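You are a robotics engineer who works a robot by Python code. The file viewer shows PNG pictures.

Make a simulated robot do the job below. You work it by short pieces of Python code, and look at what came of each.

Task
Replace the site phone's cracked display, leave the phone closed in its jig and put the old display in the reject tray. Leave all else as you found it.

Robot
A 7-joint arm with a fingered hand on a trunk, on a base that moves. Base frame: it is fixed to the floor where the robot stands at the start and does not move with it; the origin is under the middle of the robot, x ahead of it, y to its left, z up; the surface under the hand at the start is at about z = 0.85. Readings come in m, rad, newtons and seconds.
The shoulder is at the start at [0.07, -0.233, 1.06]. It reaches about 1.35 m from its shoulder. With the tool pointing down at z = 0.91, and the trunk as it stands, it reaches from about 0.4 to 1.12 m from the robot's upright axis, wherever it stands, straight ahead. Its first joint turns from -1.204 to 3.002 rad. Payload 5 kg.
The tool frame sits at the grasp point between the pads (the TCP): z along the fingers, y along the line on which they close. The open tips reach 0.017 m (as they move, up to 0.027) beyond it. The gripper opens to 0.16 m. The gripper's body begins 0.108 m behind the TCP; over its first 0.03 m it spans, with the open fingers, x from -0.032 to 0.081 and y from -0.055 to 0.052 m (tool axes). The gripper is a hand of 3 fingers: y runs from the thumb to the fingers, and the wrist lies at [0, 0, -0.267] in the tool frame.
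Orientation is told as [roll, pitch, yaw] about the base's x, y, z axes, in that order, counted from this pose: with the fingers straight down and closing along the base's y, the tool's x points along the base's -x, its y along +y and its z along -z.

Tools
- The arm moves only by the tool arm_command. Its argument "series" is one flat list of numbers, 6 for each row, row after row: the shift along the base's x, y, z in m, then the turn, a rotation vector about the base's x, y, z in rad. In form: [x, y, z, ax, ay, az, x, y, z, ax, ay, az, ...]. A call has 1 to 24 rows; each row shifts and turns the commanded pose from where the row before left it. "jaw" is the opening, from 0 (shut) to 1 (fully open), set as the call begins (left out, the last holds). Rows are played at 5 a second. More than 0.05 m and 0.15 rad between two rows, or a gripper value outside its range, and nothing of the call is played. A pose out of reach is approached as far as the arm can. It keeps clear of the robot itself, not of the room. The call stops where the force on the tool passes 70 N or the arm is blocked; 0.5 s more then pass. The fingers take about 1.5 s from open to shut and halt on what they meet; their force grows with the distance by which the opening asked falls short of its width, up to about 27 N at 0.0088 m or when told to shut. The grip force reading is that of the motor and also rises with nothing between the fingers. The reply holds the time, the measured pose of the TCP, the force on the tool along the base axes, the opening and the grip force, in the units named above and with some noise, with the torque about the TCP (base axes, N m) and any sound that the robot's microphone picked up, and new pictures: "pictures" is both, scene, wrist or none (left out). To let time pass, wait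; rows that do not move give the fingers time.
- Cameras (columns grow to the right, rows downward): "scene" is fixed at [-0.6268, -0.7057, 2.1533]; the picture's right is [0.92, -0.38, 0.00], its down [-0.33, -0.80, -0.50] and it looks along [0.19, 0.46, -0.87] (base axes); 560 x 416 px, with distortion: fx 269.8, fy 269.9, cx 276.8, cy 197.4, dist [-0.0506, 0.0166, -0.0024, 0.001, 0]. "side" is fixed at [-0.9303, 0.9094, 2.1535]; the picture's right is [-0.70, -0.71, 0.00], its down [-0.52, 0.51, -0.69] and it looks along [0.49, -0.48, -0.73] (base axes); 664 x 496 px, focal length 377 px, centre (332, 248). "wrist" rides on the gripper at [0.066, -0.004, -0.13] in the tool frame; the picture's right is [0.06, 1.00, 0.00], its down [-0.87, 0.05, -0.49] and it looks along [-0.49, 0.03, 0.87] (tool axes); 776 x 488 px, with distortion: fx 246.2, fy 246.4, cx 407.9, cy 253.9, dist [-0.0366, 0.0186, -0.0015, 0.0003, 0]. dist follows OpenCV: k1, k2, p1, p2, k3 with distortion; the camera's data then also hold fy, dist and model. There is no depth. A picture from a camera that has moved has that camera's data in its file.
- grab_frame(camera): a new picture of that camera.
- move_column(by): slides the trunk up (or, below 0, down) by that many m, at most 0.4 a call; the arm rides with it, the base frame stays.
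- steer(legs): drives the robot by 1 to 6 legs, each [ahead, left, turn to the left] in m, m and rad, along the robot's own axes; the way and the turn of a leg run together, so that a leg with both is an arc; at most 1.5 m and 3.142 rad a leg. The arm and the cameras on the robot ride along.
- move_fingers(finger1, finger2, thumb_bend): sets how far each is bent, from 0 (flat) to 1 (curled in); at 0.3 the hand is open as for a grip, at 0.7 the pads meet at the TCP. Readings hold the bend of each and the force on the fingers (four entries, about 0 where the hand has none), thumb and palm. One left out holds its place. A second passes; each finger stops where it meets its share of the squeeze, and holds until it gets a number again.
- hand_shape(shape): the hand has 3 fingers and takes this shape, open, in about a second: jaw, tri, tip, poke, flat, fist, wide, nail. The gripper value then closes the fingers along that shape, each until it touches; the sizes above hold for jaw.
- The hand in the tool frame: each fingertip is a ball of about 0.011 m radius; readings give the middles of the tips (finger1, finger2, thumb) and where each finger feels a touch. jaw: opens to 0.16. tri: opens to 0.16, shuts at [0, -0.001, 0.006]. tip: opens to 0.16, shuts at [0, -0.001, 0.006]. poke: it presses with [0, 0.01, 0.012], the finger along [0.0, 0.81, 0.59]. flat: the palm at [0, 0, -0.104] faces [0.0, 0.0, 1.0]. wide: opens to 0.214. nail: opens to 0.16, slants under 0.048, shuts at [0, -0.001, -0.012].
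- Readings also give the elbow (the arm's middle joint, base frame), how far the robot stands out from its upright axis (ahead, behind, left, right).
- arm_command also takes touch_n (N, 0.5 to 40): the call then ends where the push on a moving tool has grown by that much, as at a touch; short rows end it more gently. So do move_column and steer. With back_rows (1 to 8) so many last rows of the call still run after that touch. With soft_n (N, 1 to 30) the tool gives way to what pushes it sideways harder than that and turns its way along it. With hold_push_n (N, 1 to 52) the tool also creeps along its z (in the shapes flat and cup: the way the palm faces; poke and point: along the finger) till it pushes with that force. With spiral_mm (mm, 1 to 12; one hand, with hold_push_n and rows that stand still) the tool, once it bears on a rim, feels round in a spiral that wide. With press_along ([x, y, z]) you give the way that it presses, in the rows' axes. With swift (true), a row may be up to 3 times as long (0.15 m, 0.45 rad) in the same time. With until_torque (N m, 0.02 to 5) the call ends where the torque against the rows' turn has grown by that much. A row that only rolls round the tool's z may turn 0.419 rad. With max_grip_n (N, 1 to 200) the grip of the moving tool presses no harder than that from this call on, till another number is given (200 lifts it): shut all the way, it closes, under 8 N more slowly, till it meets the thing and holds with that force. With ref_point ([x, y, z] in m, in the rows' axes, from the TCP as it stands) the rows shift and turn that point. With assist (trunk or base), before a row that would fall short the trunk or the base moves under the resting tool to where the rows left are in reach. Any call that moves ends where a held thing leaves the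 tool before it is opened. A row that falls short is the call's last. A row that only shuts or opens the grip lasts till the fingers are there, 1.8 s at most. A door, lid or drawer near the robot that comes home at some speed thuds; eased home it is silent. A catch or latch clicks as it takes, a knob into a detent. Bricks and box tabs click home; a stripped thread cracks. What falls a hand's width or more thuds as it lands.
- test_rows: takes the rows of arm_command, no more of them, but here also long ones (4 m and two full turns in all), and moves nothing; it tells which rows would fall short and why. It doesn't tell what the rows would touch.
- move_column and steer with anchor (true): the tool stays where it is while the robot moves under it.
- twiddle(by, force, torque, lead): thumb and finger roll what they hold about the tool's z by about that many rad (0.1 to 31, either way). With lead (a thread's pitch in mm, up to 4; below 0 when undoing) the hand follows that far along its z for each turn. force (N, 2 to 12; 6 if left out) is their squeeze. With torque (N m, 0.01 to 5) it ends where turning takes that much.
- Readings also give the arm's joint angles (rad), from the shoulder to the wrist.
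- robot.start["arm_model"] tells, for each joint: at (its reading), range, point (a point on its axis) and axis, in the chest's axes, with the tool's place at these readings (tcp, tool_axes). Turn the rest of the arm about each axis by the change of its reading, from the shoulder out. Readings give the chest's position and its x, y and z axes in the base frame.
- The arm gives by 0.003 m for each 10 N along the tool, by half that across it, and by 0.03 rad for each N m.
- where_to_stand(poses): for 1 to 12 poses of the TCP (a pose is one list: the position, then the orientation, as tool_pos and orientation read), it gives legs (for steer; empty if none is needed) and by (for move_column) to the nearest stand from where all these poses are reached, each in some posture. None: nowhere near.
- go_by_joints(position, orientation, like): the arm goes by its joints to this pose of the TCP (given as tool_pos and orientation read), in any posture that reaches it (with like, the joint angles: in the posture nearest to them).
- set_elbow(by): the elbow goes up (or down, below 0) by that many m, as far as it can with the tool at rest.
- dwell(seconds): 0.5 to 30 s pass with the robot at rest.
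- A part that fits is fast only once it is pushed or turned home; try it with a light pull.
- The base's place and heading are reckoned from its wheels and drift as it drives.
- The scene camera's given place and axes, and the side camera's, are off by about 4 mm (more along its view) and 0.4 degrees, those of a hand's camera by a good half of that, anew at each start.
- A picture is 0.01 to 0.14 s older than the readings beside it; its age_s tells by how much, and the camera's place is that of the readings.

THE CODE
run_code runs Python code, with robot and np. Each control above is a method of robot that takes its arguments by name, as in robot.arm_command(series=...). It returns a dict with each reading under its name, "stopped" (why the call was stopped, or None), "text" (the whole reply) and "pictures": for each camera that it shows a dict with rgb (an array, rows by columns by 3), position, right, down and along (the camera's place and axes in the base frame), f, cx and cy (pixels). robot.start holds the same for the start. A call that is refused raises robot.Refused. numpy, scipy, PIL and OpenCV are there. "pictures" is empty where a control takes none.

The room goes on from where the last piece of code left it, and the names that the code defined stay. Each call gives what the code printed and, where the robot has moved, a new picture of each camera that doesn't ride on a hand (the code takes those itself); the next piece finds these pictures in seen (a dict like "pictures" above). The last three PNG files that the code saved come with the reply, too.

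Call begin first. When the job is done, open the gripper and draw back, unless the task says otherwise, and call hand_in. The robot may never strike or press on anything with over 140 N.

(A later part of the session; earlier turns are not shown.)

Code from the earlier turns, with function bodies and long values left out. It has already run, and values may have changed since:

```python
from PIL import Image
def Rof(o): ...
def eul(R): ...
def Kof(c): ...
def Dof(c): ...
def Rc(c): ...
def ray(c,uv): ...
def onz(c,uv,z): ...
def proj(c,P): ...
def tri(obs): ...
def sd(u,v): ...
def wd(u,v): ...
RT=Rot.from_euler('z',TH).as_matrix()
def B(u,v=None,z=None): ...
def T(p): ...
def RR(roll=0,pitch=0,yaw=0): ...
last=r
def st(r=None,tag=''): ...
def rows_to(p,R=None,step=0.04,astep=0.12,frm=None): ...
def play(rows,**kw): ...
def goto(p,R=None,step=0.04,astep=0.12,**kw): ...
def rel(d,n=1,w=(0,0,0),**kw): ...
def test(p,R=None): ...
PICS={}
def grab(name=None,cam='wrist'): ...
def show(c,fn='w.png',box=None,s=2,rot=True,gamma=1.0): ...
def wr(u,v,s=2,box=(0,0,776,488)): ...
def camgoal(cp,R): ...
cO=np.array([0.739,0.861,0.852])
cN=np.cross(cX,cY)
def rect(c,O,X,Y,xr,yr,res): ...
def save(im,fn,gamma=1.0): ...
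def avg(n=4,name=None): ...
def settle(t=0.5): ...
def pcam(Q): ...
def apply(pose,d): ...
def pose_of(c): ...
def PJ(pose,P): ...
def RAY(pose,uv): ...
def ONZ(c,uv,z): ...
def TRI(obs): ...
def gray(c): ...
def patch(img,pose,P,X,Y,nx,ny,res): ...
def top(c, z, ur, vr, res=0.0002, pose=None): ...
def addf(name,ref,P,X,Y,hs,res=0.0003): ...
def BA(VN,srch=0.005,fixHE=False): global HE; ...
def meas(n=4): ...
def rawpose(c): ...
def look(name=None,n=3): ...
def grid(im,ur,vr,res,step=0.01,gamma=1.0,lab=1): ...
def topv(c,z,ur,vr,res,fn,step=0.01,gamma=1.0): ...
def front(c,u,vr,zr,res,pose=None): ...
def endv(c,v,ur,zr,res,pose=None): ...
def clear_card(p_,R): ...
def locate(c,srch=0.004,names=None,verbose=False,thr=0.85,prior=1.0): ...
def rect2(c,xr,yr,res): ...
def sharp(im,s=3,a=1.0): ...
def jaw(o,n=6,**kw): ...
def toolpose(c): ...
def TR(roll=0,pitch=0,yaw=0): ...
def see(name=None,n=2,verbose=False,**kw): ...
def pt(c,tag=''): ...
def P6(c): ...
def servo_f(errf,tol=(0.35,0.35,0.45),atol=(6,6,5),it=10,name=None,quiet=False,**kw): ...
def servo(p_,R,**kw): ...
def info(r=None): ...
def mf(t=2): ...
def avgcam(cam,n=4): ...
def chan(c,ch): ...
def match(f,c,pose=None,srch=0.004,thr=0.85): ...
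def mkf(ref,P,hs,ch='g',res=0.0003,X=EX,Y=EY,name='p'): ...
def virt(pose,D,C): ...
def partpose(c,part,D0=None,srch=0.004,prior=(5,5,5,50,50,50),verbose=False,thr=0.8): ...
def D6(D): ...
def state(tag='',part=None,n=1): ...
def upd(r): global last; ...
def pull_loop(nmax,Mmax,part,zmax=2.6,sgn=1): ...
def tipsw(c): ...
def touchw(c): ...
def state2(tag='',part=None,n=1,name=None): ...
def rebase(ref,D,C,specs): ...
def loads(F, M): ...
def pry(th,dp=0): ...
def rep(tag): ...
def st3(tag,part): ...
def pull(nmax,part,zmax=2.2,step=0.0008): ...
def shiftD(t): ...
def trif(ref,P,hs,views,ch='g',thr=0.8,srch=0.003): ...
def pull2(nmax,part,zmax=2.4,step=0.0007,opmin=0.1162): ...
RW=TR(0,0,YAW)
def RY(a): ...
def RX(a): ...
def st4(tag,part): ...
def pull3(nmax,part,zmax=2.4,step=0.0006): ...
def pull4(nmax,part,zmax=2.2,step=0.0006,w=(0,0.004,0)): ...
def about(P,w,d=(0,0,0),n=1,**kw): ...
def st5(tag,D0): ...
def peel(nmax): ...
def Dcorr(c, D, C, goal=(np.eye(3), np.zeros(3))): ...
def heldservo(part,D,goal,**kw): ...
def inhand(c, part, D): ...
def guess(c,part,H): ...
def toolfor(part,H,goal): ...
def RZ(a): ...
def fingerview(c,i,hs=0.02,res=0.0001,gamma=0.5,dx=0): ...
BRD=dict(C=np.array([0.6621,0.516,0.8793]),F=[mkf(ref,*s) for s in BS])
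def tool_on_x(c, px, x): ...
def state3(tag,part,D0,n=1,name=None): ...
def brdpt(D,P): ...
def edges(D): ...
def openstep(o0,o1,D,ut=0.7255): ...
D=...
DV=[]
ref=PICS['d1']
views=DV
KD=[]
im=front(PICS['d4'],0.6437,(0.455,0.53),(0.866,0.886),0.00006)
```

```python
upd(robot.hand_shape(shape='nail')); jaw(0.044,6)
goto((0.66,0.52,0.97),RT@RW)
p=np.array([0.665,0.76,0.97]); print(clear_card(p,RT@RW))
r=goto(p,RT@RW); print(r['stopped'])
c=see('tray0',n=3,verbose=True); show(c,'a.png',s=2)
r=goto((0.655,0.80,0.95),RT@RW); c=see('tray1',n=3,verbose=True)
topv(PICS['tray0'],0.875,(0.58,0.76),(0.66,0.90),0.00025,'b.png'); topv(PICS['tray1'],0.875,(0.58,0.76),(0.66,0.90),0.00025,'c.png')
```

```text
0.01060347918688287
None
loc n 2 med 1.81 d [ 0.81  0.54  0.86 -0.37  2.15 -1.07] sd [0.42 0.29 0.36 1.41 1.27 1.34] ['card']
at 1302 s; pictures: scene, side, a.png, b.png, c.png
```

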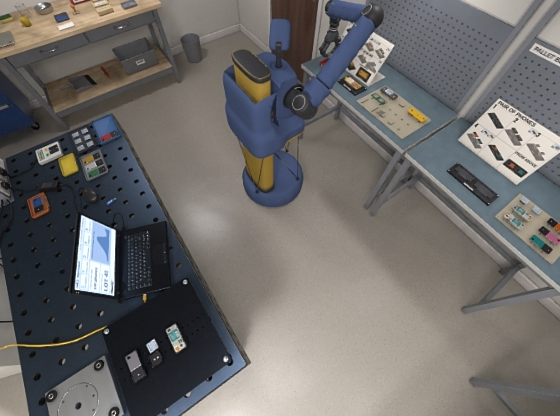

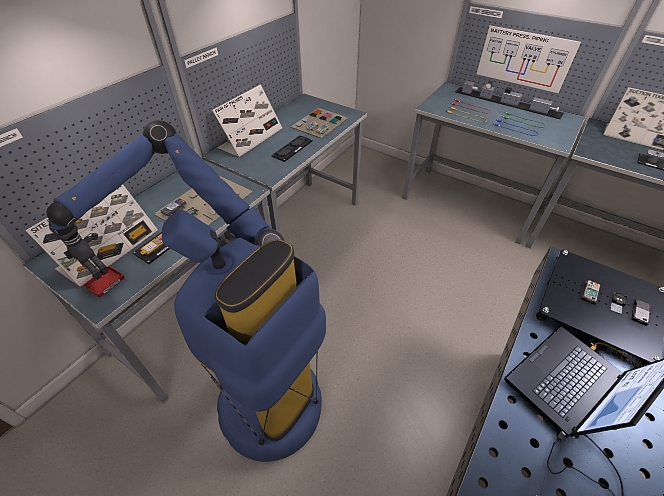

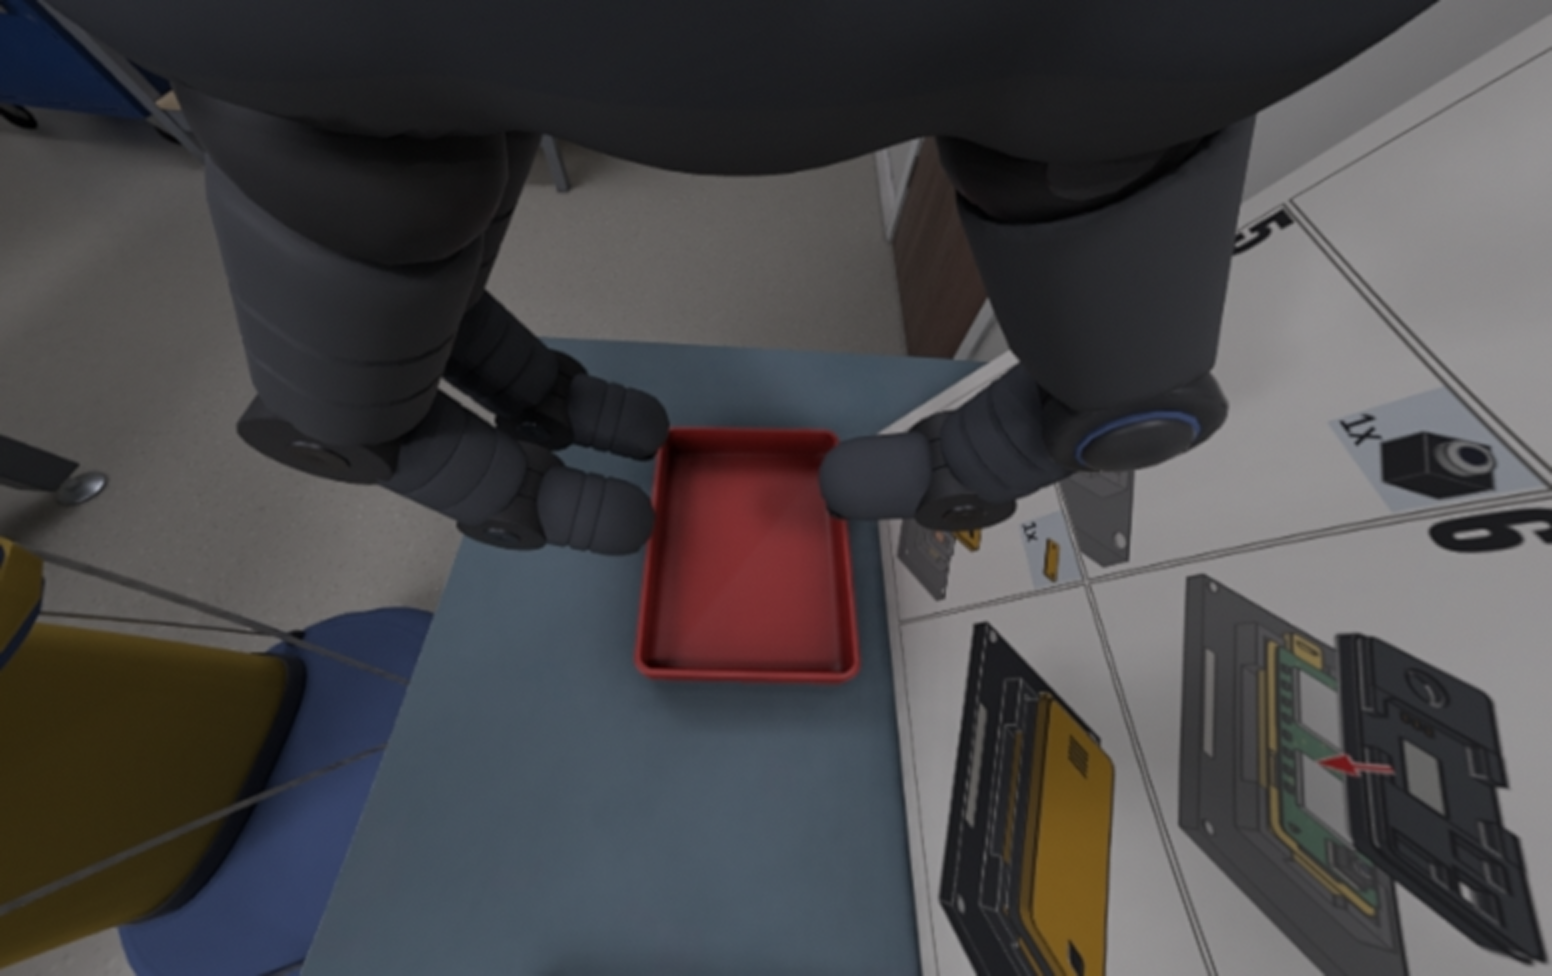

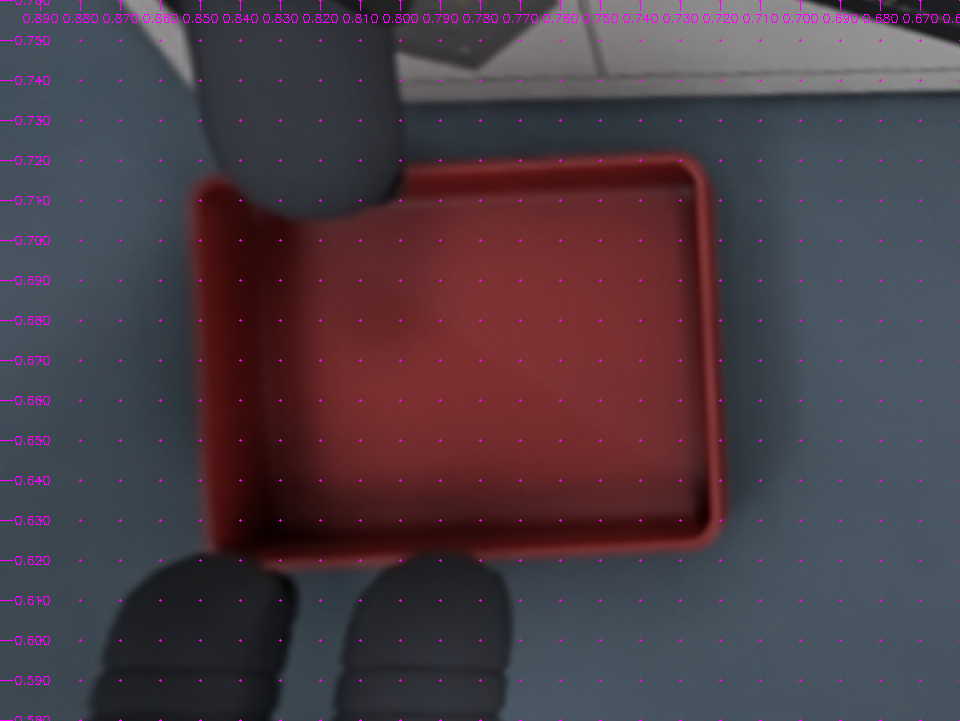

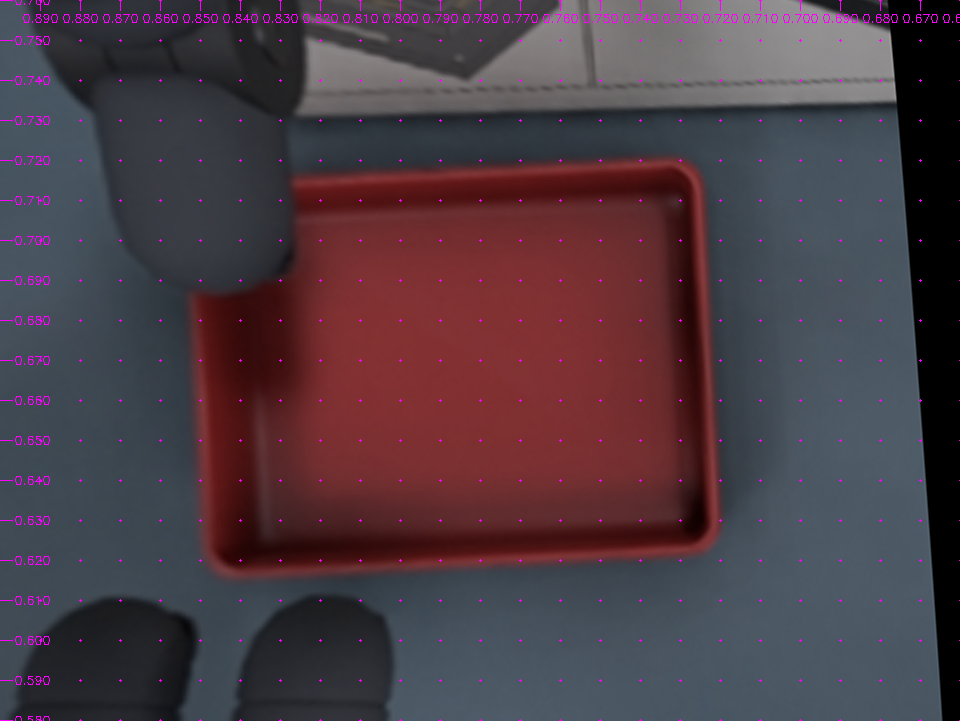

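```python
goto((0.655,0.76,0.97),RT@RW); goto((0.6626,0.492,0.95),RT@RW)
jaw(0.036,5)
goto((0.6626,0.492,0.90),RT@RW)
c=servo((0.6626,0.492,0.882),RW,quiet=True); ref=see('dw0',n=6,verbose=True)
zd=0.8776
KS=[((u,v,zd),0.0036) for u in (0.6734,0.6626,0.6517) for v in (0.5643,0.5543,0.5441,0.534)]+[((0.6627,0.4617,zd),0.004)]
KEY=dict(C=np.array([0.6626,0.516,0.8757]),F=[mkf(PICS['d0'],*s) for s in KS])
print('keypad',np.round(D6(partpose(ref,KEY,verbose=True)),2))
DS=[((0.6683,0.5135,zd),0.0018,'y'),((0.6568,0.5135,zd),0.0018,'y'),((0.6683,0.5016,zd),0.003,'y'),((0.6568,0.5016,zd),0.003,'y'),((0.6624,0.511,zd),0.0028,'g'),((0.6623,0.4862,zd),0.0105,'gr')]
OLD=dict(C=np.array([0.6626,0.493,zd]),F=[mkf(ref,*s) for s in DS])
partpose(PICS['d0'],OLD,verbose=True)
show(ref,'a.png',box=(250,100,560,400),s=4,gamma=0.7)
topv(ref,zd,(0.625,0.70),(0.445,0.545),0.0001,'b.png',gamma=0.8)
```

```text
it 3 err mm [-0.06  0.04 -0.32] mrad [-4.5  0.1 -2.3] n 4 F [ 1.  -0.1 -0.3]
loc n 4 med 0.17 d [ 0.01 -0.53 -0.54  0.48 -0.44  0.3 ] sd [0.24 0.25 0.19 1.17 1.23 1.  ] ['sFL', 'sFR', 'sNL', 'sNR']
  part [ 0.08 -0.02  0.    0.77  4.32  3.78] feat [0, 1, 2, 3, 4, 5, 6, 7, 8, 9, 10, 11, 12] err [0.06 0.07 0.04 0.07 0.03 0.01 0.03 0.08 0.07 0.03 0.04 0.08 1.12] sd [0.08 0.29 0.44 4.64 5.07 2.28]
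keypad [ 0.08 -0.02  0.    0.77  4.32  3.78]
  part [ 0.06  0.35 -1.04  2.65 -5.03  1.03] feat [0, 1, 2, 3, 4, 5] err [0.12 0.04 0.08 0.2  0.34 0.04] sd [ 0.18  0.53  1.77 26.19 24.79  4.83]
at 1312 s; pictures: scene, side, a.png, b.png
```

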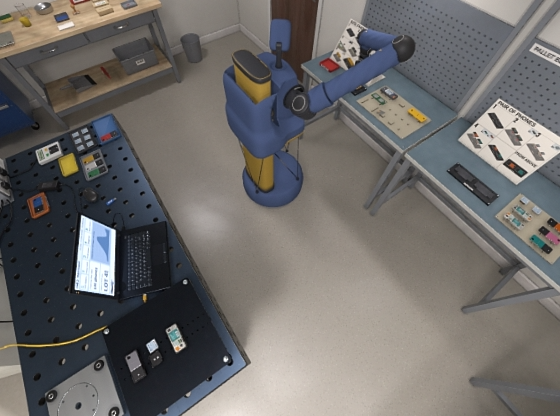

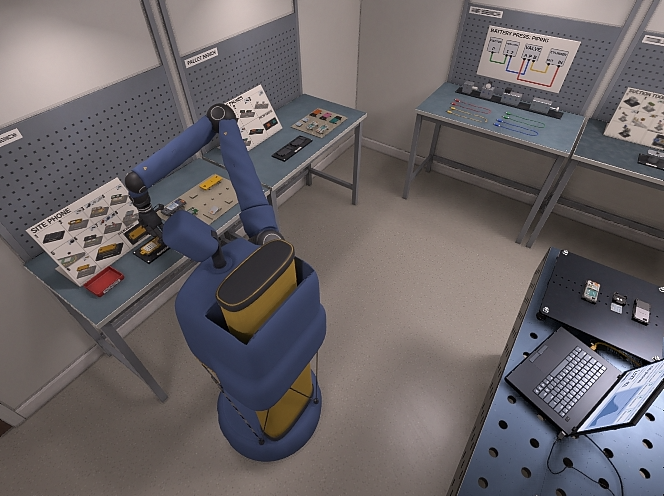

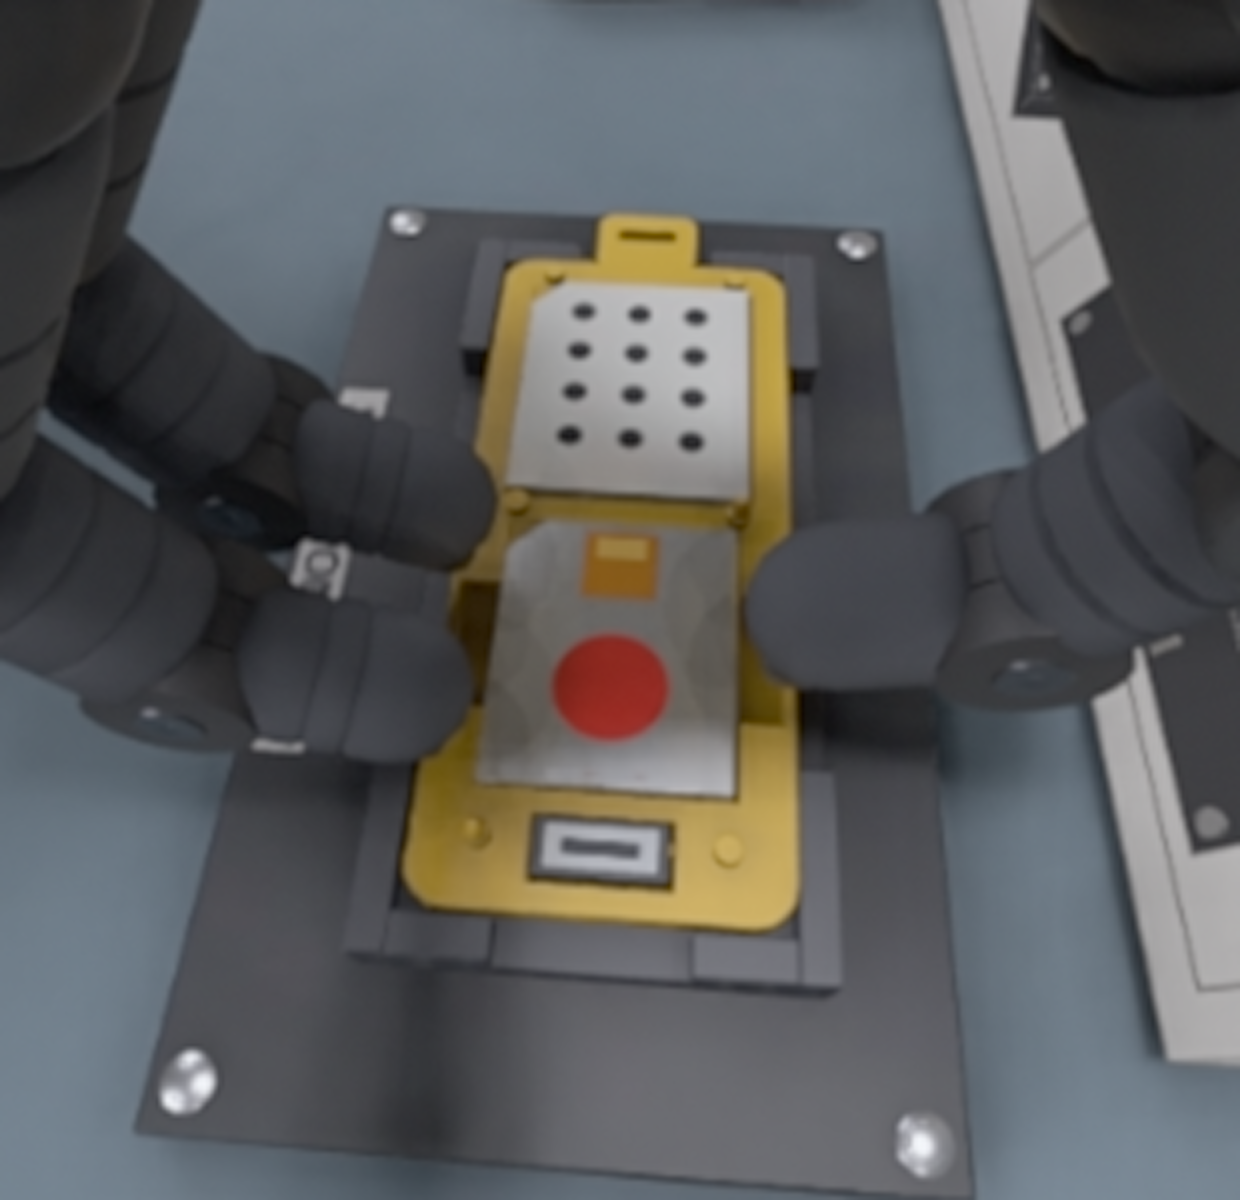

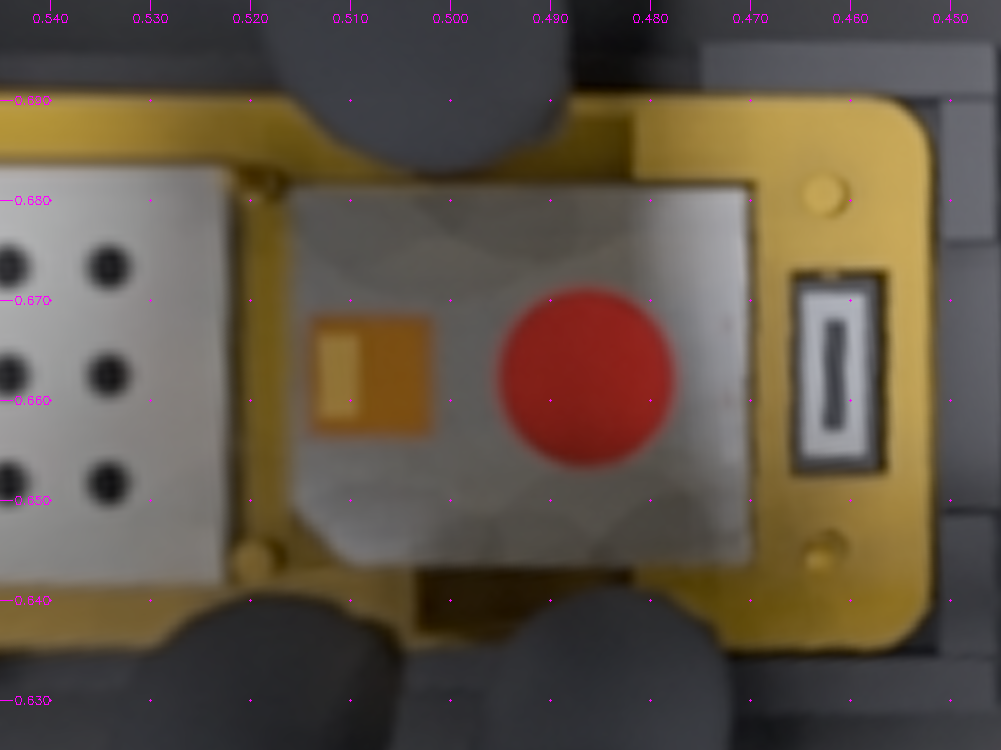

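```python
RD=RY(0.008)@RZ(-0.002)@RW
c=servo((0.6630,0.4918,0.8755),RD,tol=(0.4,0.6,0.5),atol=(5,5,5),quiet=True)
Dd=(np.eye(3),np.zeros(3))
def state4(tag,part,D0,n=1,name=None,prior=(5,5,1,10,10,50)):
    F=mf(0.6); c=see(name,n=n); D=partpose(c,part,D0,srch=0.004,prior=prior); Rt,p_=toolpose(c)
    print(tag,'F',np.round(F,1),'tool',np.round(p_*1e3,1),np.round(eul(Rt),3),'part',np.round(D6(D),1) if D else None,'ff',[last['finger forces'][i] for i in(0,1,4)],'open',last['opening'],last['grasp_force'],'\n      tips',tipsw(c).tolist(),'touch',touchw(c)); return F,c,(D or D0)
for i in range(7):
    F,c,Dd=state4('dn%d'%i,OLD,Dd)
    if F[2]>1.5: break
    rel((0,0,-0.0007),1)
```

```text
it 1 err mm [ 0.3  -0.    0.16] mrad [-0.1  2.8 -4.9] n 5 F [ 0.   0.7 -0.1]
dn0 F [ 0.2 -0.1 -0.3] tool [662.7 492.  875.3] [0.005 0.    1.577] part [-0.1 -0.1 -0.  -0.4 -1.1  0.9] ff [0.1, 0.1, 0.1] open 0.0358 0.1 
      tips [[634.2, 477.1, 887.6], [633.7, 506.2, 886.6], [692.8, 493.0, 888.9]] touch []
dn1 F [ 0.2  0.2 -0.2] tool [662.8 491.6 874.9] [0.006 0.001 1.577] part [-0.1 -0.1 -0.1 -0.1 -0.3 -0.5] ff [0.0, 0.1, 0.0] open 0.0358 0.0 
      tips [[634.4, 476.7, 887.3], [633.8, 505.8, 886.3], [692.9, 492.7, 888.6]] touch []
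dn2 F [-0.2  0.1 -0.2] tool [663.  491.2 874.7] [0.006 0.002 1.577] part [-0.  -0.1 -0.1  0.6  2.2 -2.3] ff [0.0, 0.1, 0.1] open 0.0358 0.1 
      tips [[634.6, 476.4, 887.1], [634.0, 505.5, 886.0], [693.1, 492.3, 888.3]] touch []
dn3 F [-0.1 -0.   1.5] tool [663.1 490.9 873.8] [0.006 0.    1.576] part [-0.  -0.3  0.2  0.2  0.5  1.3] ff [0.8, 0.2, 0.4] open 0.0354 0.1 
      tips [[634.7, 476.1, 886.2], [635.5, 506.3, 886.3], [693.2, 492.0, 887.4]] touch [[641.3, 475.2, 875.1], None, [691.2, 491.1, 874.9]]
at 1319 s; pictures: scene, side
```

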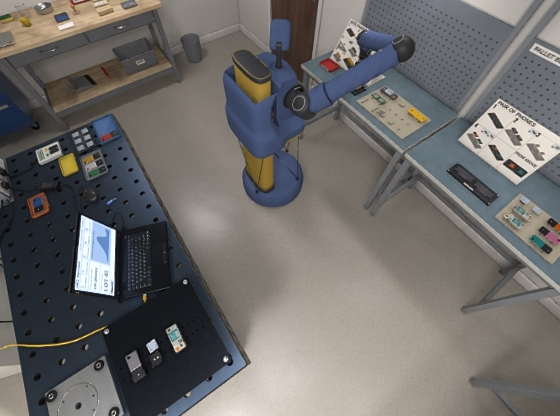

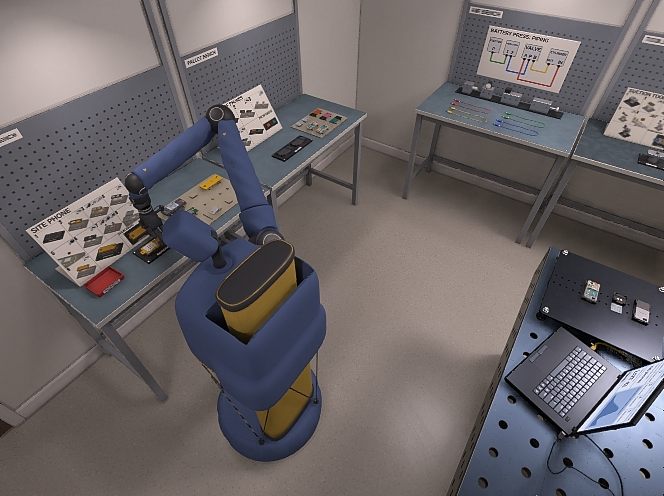

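```python
play([[0]*6]*6,jaw=0.0,max_grip_n=5); F,c,Dd=state4('shut',OLD,Dd)
for i in range(4):
    r=rel((0,0,0.001),1); Rt,p_=toolpose(see(n=1))
    F,c,Dd=state4('up%d'%i,OLD,Dd,prior=(5,5,3,10,10,50)); print('    keypad',np.round(D6(partpose(c,KEY)),1))
    if r['stopped'] or last['opening']<0.02: break
show(c,'a.png',box=(250,100,560,400),s=4,gamma=0.7)
```

```text
shut F [-1.3 -0.1  0.6] tool [663.  490.9 873.7] [0.006 0.001 1.576] part [ 0.9 -0.2  0.4  0.7  0.1 -0.9] ff [2.5, 2.4, 3.5] open 0.0295 5.1 
      tips [[638.7, 475.7, 886.6], [637.9, 505.3, 886.7], [691.3, 490.9, 887.2]] touch [[644.6, 473.3, 875.4], [645.0, 502.5, 875.8], [683.1, 493.7, 876.6]]
up0 F [-1.   0.2  0.8] tool [663.  490.9 873.7] [0.006 0.001 1.575] part [ 0.9 -0.2  0.4  0.5  2.3 -2. ] ff [2.5, 2.3, 3.5] open 0.0295 5.5 
      tips [[638.7, 475.7, 886.6], [637.9, 505.3, 886.7], [691.3, 490.9, 887.2]] touch [[644.6, 473.1, 874.8], [645.3, 502.7, 875.9], [682.8, 493.3, 877.0]]
    keypad [ 0.3  0.1 -0.1  2.7  4.5  4.3]
up1 F [ 0.3 -0.9 -0.3] tool [662.8 491.7 875.2] [0.006 0.001 1.575] part [ 0.8  0.5  1.9 -0.4  5.6 -2.6] ff [2.1, 2.0, 4.1] open 0.0293 5.1 
      tips [[638.1, 476.5, 888.0], [637.7, 506.1, 888.3], [691.1, 491.7, 888.7]] touch [[644.9, 473.6, 876.9], [645.1, 503.7, 877.4], [682.5, 495.6, 877.4]]
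    keypad [ 0.1  0.1 -0.   0.7  1.5 -1.6]
up2 F [ 0.4 -2.3 -0.4] tool [662.8 491.9 876.6] [0.007 0.002 1.575] part [ 0.8  0.8  2.7 -4.4  8.1 -2.4] ff [2.1, 2.0, 4.1] open 0.0293 4.9 
      tips [[638.0, 476.7, 889.4], [637.7, 506.3, 889.6], [691.1, 491.9, 890.1]] touch [[645.0, 473.8, 878.4], [644.6, 502.7, 879.7], [682.8, 494.8, 879.9]]
    keypad [ 0.2  0.1  0.1  0.6  0.9 -1.3]
up3 F [ 0.2 -0.2 -0.1] tool [662.9 491.5 877.1] [ 0.006 -0.     1.576] part [ 0.9  0.4  3.4 -7.8 10.4 -1. ] ff [2.5, 1.7, 4.0] open 0.0292 5.2 
      tips [[638.2, 476.3, 889.8], [637.8, 505.9, 890.1], [691.2, 491.6, 890.6]] touch [[645.0, 473.8, 878.3], [645.5, 502.6, 880.7], [684.1, 493.5, 879.7]]
    keypad [ 0.3  0.2 -0.2  4.5  8.4  5.3]
at 1330 s; pictures: scene, side, a.png
```

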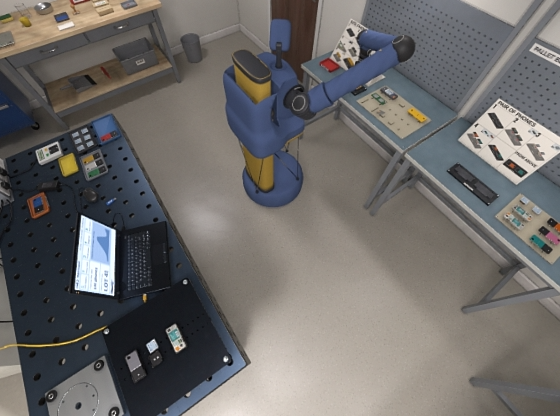

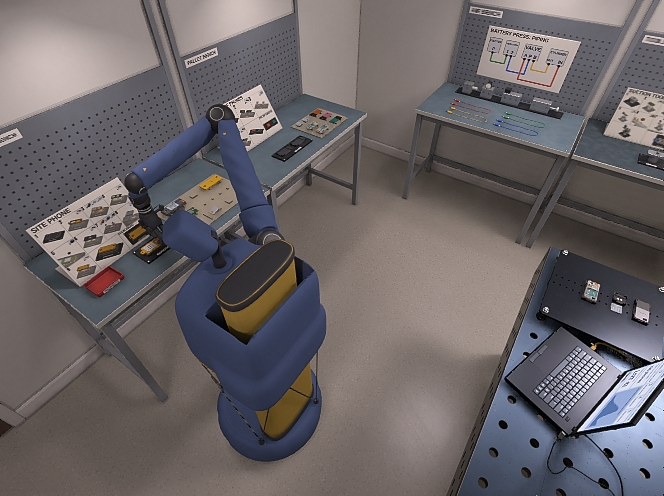

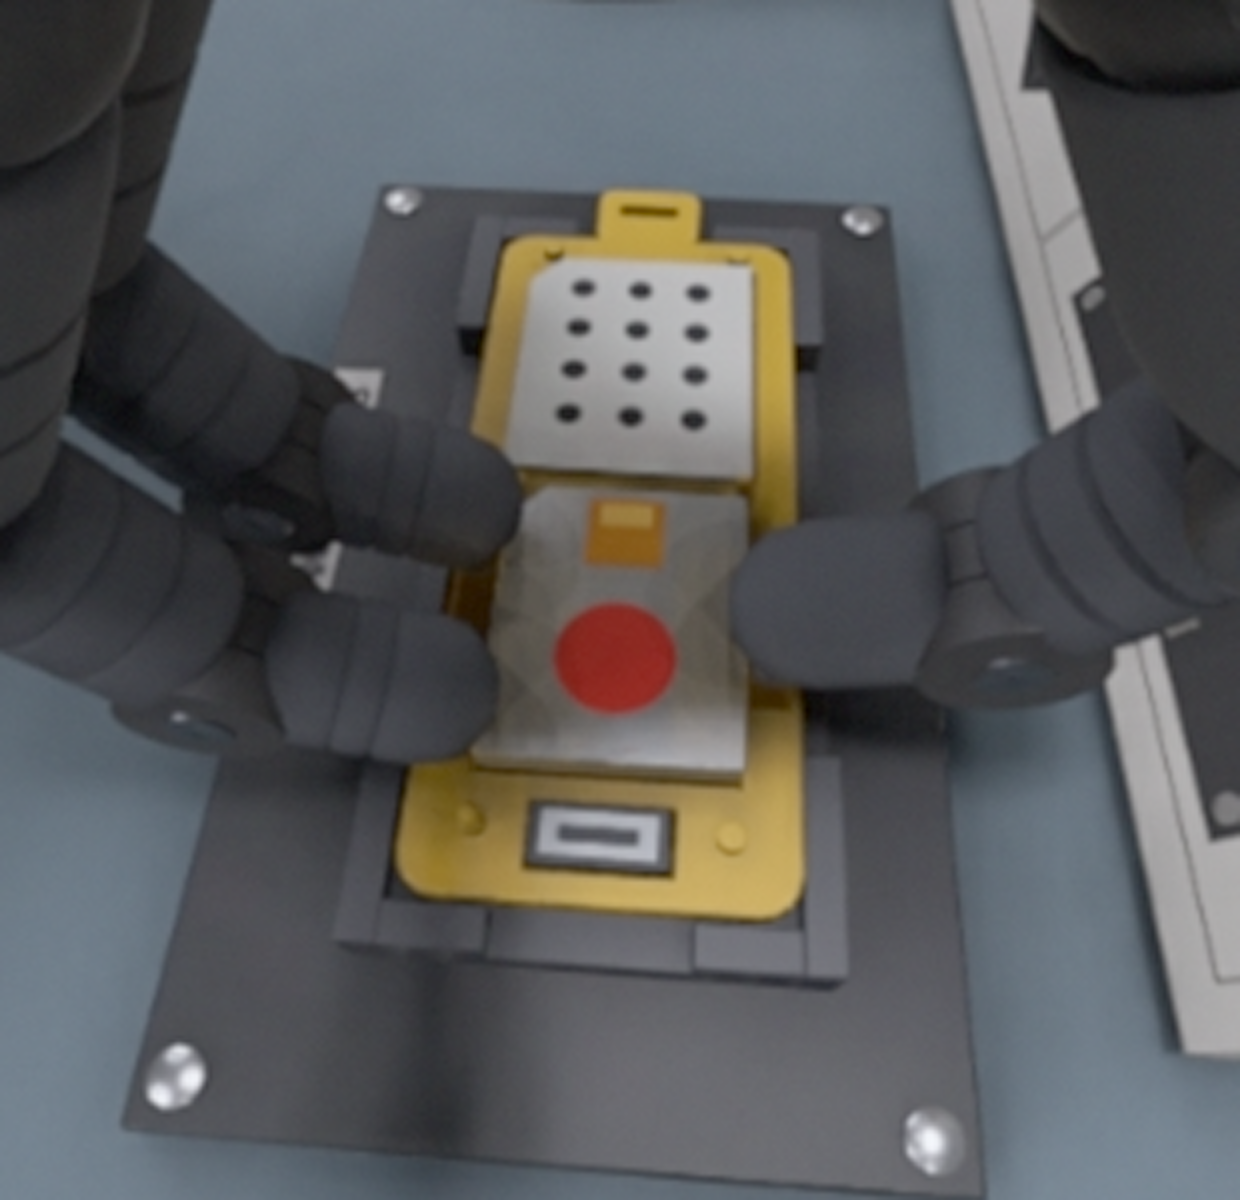

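```python
rel((0,0,0.006),3); rel((0,0,0.024),4)
c=see('old_hand',n=4); Dd=partpose(c,OLD,(Dd[0],Dd[1]+[0,0,0.030]),prior=(5,5,3,10,10,50),verbose=True); HO=inhand(c,OLD,Dd); print(HO[1],last['opening'],mf(2))
# capsule model of the hand in the nail shape
def caps(o):
    h=(o-0.0325)/2; L=[]
    for x in (0.015,-0.015):
        tip=np.array([x,0.027+h,-0.012]); dip=np.array([x,0.0537+h,-0.0202]); pip=np.array([x,0.0715+h*0.7,-0.0572])
        L+=[(tip,dip,0.0115),(dip,pip,0.0135),(pip,pip,0.018)]
    tip=np.array([0,-0.0275-h,-0.0143]); ip=np.array([0,-0.048-h,-0.0238]); mp=np.array([0,-0.0662-h*0.7,-0.0609])
    return L+[(tip,ip,0.013),(ip,mp,0.016),(mp,mp,0.021)]
TC=np.array([0.670,0.786]); TY_=0.05
s=np.linspace(-1,1,61); rim=np.vstack([np.c_[s*0.0475,s*0+sg*0.0625] for sg in(1,-1)]+[np.c_[s*0+sg*0.0475,s*0.0625] for sg in(1,-1)])
rim=rim@RZ(TY_)[:2,:2].T+TC; rim=np.c_[rim,np.full(len(rim),0.8745)]
def rimclear(p,R,o):
    out=[]
    for a,b,r in caps(o):
        A=p+R@a; Bq=p+R@b; d=Bq-A; t=np.clip((rim-A)@d/max(d@d,1e-9),0,1); out.append((np.linalg.norm(rim-(A+t[:,None]*d),axis=1).min()-r-0.0015, min(A[2],Bq[2])-r-0.853))
    return np.round(np.array(out).T*1e3,1)
cor=np.array([[x,y,z] for x in(-0.023,0.023) for y in(-0.019,0.019) for z in (0,0.0045)])+HO[1]
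for tilt in (0.15,0.22,0.28):
  for dv in (0.010,0.018):
    R=RZ(TY_)@RX(tilt)@TR(0,0,0); p=np.array([*(TC+RZ(TY_)[:2,:2]@[0,dv]),0]); p[2]=0.853-(cor@R.T)[:,2].min()
    q=rimclear(p,R,0.036); print(tilt,dv,np.round(p,4),'rim',q[0].min(),q[0][[0,1,6,7]],'floor',q[1].min(),'high edge',np.round((p[2]+(cor[1::2]@R.T)[:,2].max()-0.853)*1e3,1))
```

```text
part [  0.59   1.58  33.36 -12.82   9.11   1.06] feat [0, 1, 2, 3, 5] err [0.05 0.3  0.09 0.05 0.05] sd [0.05 0.39 0.73 8.46 8.26 3.64]
[-0.0025 -0.0006 -0.0026] 0.0287 [ 0.002   0.0098 -0.12  ]
0.15 0.01 [0.6695 0.796  0.8578] rim -3.4 [-2.3 -3.4  5.3 -1.5] floor 1.5 high edge 5.7
0.15 0.018 [0.6691 0.804  0.8578] rim -5.7 [-5.7 -1.3 13.3  5.1] floor 1.5 high edge 5.7
0.22 0.01 [0.6695 0.796  0.8591] rim -4.6 [ 2.7  1.7  4.5 -4.6] floor 0.7 high edge 8.3
0.22 0.018 [0.6691 0.804  0.8591] rim -1.3 [-1.3  2.2 12.4  1.7] floor 0.7 high edge 8.3
0.28 0.01 [0.6695 0.796  0.8602] rim -7.4 [ 6.8  6.   4.3 -7.4] floor -0.1 high edge 10.5
0.28 0.018 [0.6691 0.804  0.8602] rim -1.4 [ 2.4  5.7 12.1 -1.4] floor -0.1 high edge 10.5
at 1335 s; pictures: scene, side
```

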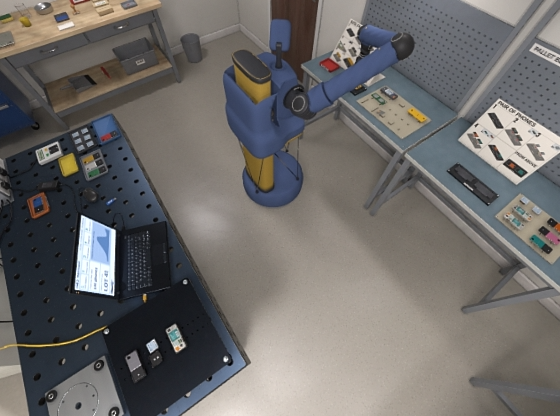

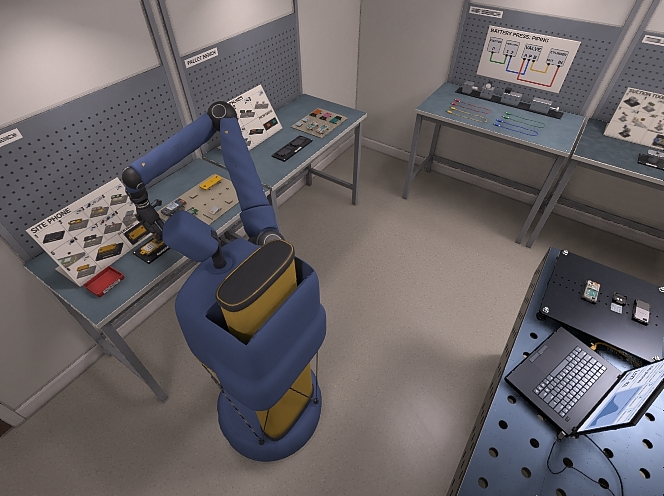

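```python
from scipy.optimize import differential_evolution
cor=np.array([[x,y,z] for x in(-0.023,0.023) for y in(-0.019,0.019) for z in (0,0.0045)])+np.array([-0.0018,-0.0006,-0.0039])
def trayp(x,lift):
    R=RZ(TY_+x[0])@RX(x[1])@TR(0,0,0); p=np.array([*(TC+x[2:4]),0]); p[2]=0.853+lift-(cor@R.T)[:,2].min(); return p,R
for tmax in (0.15,0.22):
    def cost(x):
        p,R=trayp(x,0.002); return -rimclear(p,R,0.035)[0].min()
    so=differential_evolution(cost,[(0,0.8),(0,tmax),(-0.02,0.02),(-0.02,0.03)],seed=1,maxiter=40,popsize=12,tol=1e-3)
    p,R=trayp(so.x,0.002); print(np.round(so.x,3),so.fun,np.round(p,4),clear_card(p,RT@R))
pTr,RTr=p,R
goto((0.66,0.50,0.94),None,step=0.02)
r=goto((0.655,0.66,0.95),RT@RTr,step=0.025,astep=0.1); print(r['stopped'],last['opening'])
r=goto(pTr+[0,0,0.06],RT@RTr,step=0.025); print(r['stopped'],last['opening'])
c=see('tray2',n=2,verbose=True); show(c,'a.png',s=2)
topv(c,0.875,(0.58,0.76),(0.66,0.90),0.00025,'b.png')
```

```text
[0.555 0.15  0.001 0.002] -0.1 [0.6711 0.7882 0.8585] -0.036009313169808106
[ 0.553  0.22  -0.004  0.008] -2.6 [0.6665 0.7944 0.8599] -0.03493348014206796
None 0.0288
None 0.0288
loc n 3 med 0.74 d [ 1.56 -0.25  0.28  0.66  3.02 -1.06] sd [0.29 0.33 0.44 1.25 1.3  1.44] ['card']
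at 1340 s; pictures: scene, side, a.png, b.png
```

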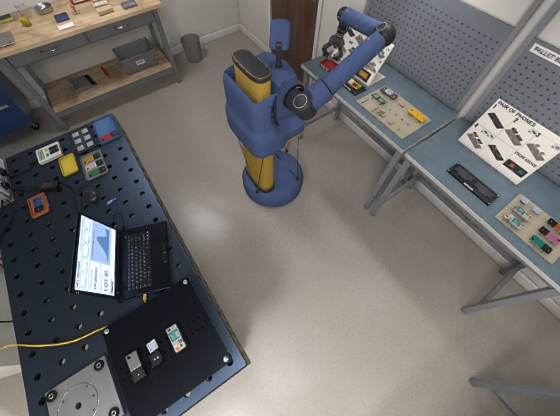

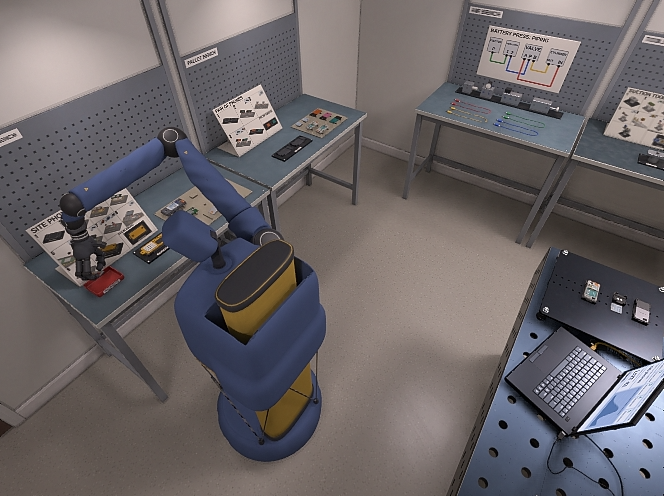

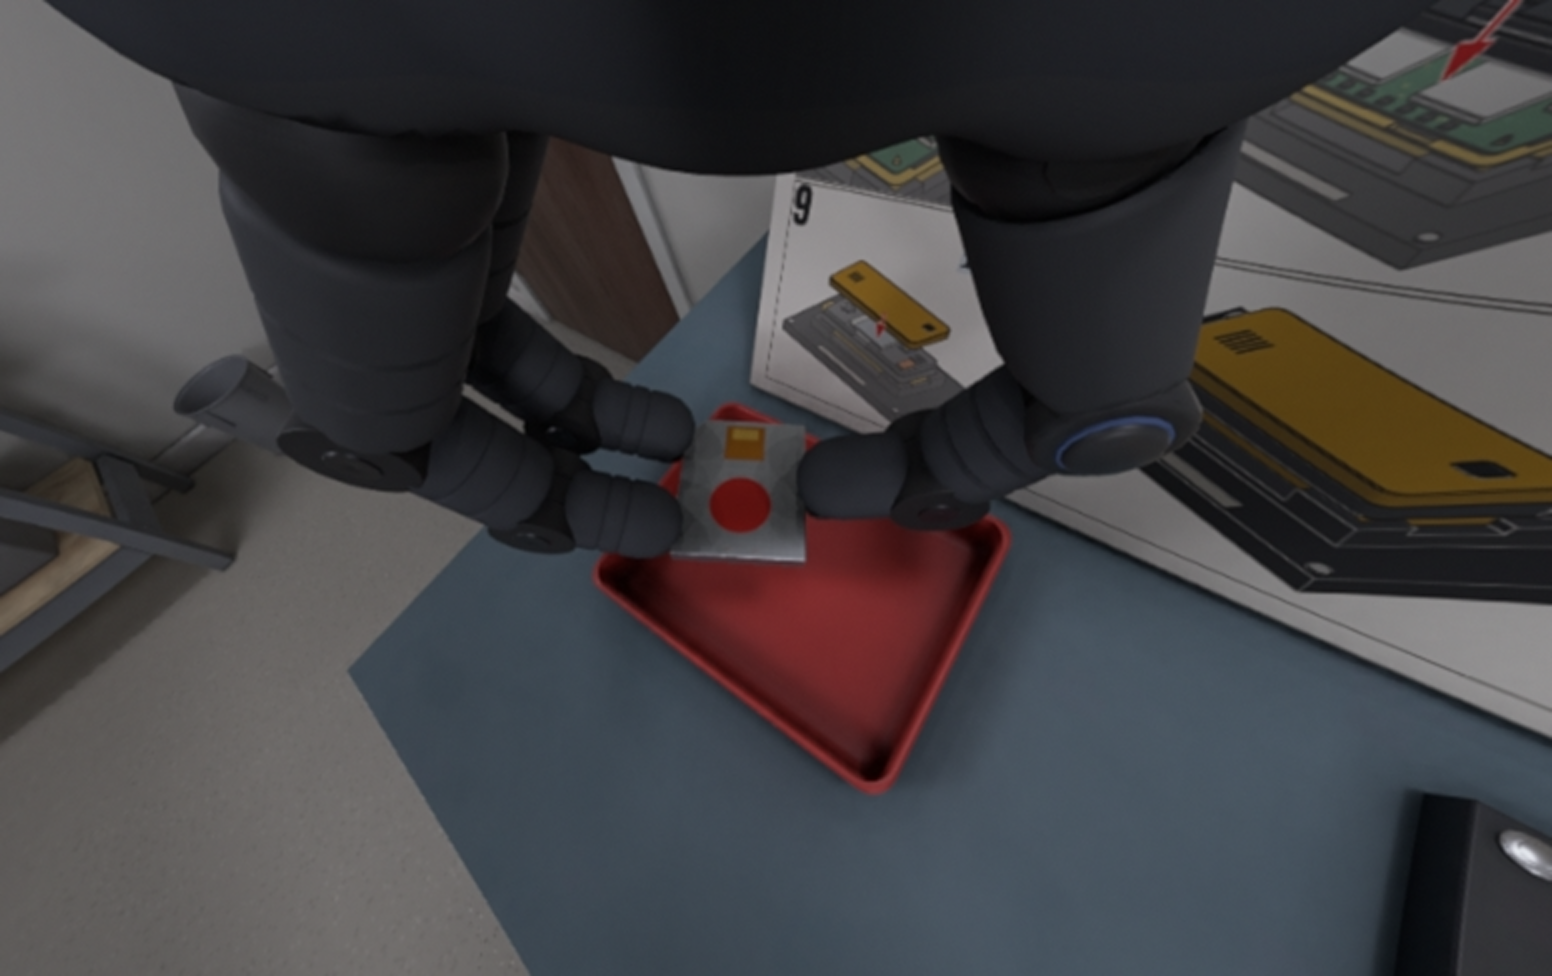

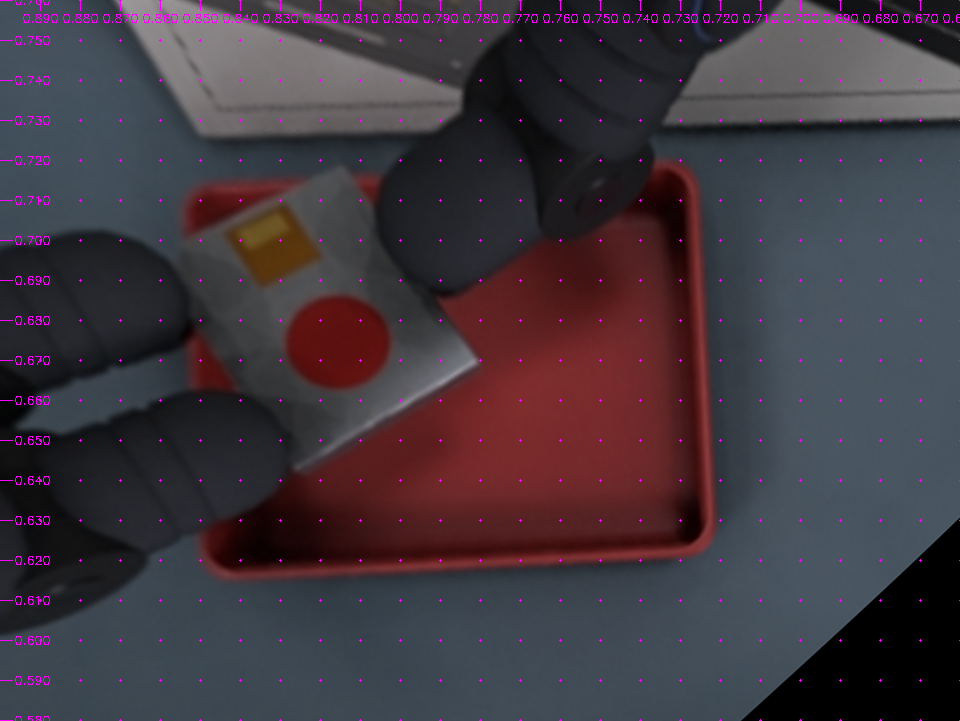

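```python
pTr2=pTr+[-0.0015,0.001,0]
cc=caps(0.036)+[(np.array([0,-0.07,-0.061]),np.array([0,-0.045,-0.14]),0.026)]
print('card clearance',min(min((pTr2+RTr@a-cO)@cN,(pTr2+RTr@b-cO)@cN)-r for a,b,r in cc))
r=goto(pTr2+[0,0,0.016],RT@RTr,step=0.008,touch_n=3); print(r['stopped'])
F0=mf(1.5); print(F0)
for i in range(10):
    r=rel((0,0,-0.0017),1); F=mf(0.6); print(i,np.round(T(last['tool_pos']),4),np.round(F-F0,2),last['finger forces'],last['opening'])
    if np.linalg.norm(F-F0)>0.7: break
c=see('tray3',n=2); show(c,'a.png',s=2)
```

```text
card clearance 0.024214909593881232
None
[-0.0506  0.1531 -0.16  ]
0 [0.6647 0.795  0.8759] [-0.21 -0.16 -0.31] [2.0, 2.7, 0.0, 0.1, 4.7, 0.1] 0.0288
1 [0.6658 0.7936 0.8734] [-0.01 -0.01  0.05] [2.0, 2.6, 0.0, 0.0, 4.7, 0.0] 0.0288
2 [0.6655 0.796  0.8714] [ 0.35 -0.59 -0.09] [2.0, 2.5, 0.0, 0.0, 4.7, 0.0] 0.0288
3 [0.6653 0.7951 0.8711] [ 0.4   0.02 -0.33] [1.9, 2.7, 0.1, 0.0, 4.7, 0.1] 0.0288
4 [0.6657 0.7955 0.8698] [-0.17  0.07  0.46] [1.9, 2.6, 0.0, 0.0, 4.7, 0.0] 0.0288
5 [0.6661 0.7977 0.8682] [ 0.17 -0.21 -0.22] [1.5, 2.8, 0.0, 0.0, 4.3, 0.0] 0.0286
6 [0.6659 0.7959 0.8657] [-0.15 -0.3  -0.29] [1.4, 2.8, 0.0, 0.0, 4.3, 0.0] 0.0286
7 [0.6662 0.7948 0.8631] [ 0.16 -0.01  0.02] [1.5, 2.8, 0.1, 0.0, 4.2, 0.0] 0.0286
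8 [0.6641 0.796  0.8626] [-0.09 -0.01  0.2 ] [1.5, 2.8, 0.0, 0.1, 4.3, 0.0] 0.0286
9 [0.6654 0.7946 0.8598] [ 0.32 -0.    0.81] [1.4, 3.0, 0.0, 0.0, 4.4, 0.1] 0.0285
at 1356 s; pictures: scene, side, a.png
```

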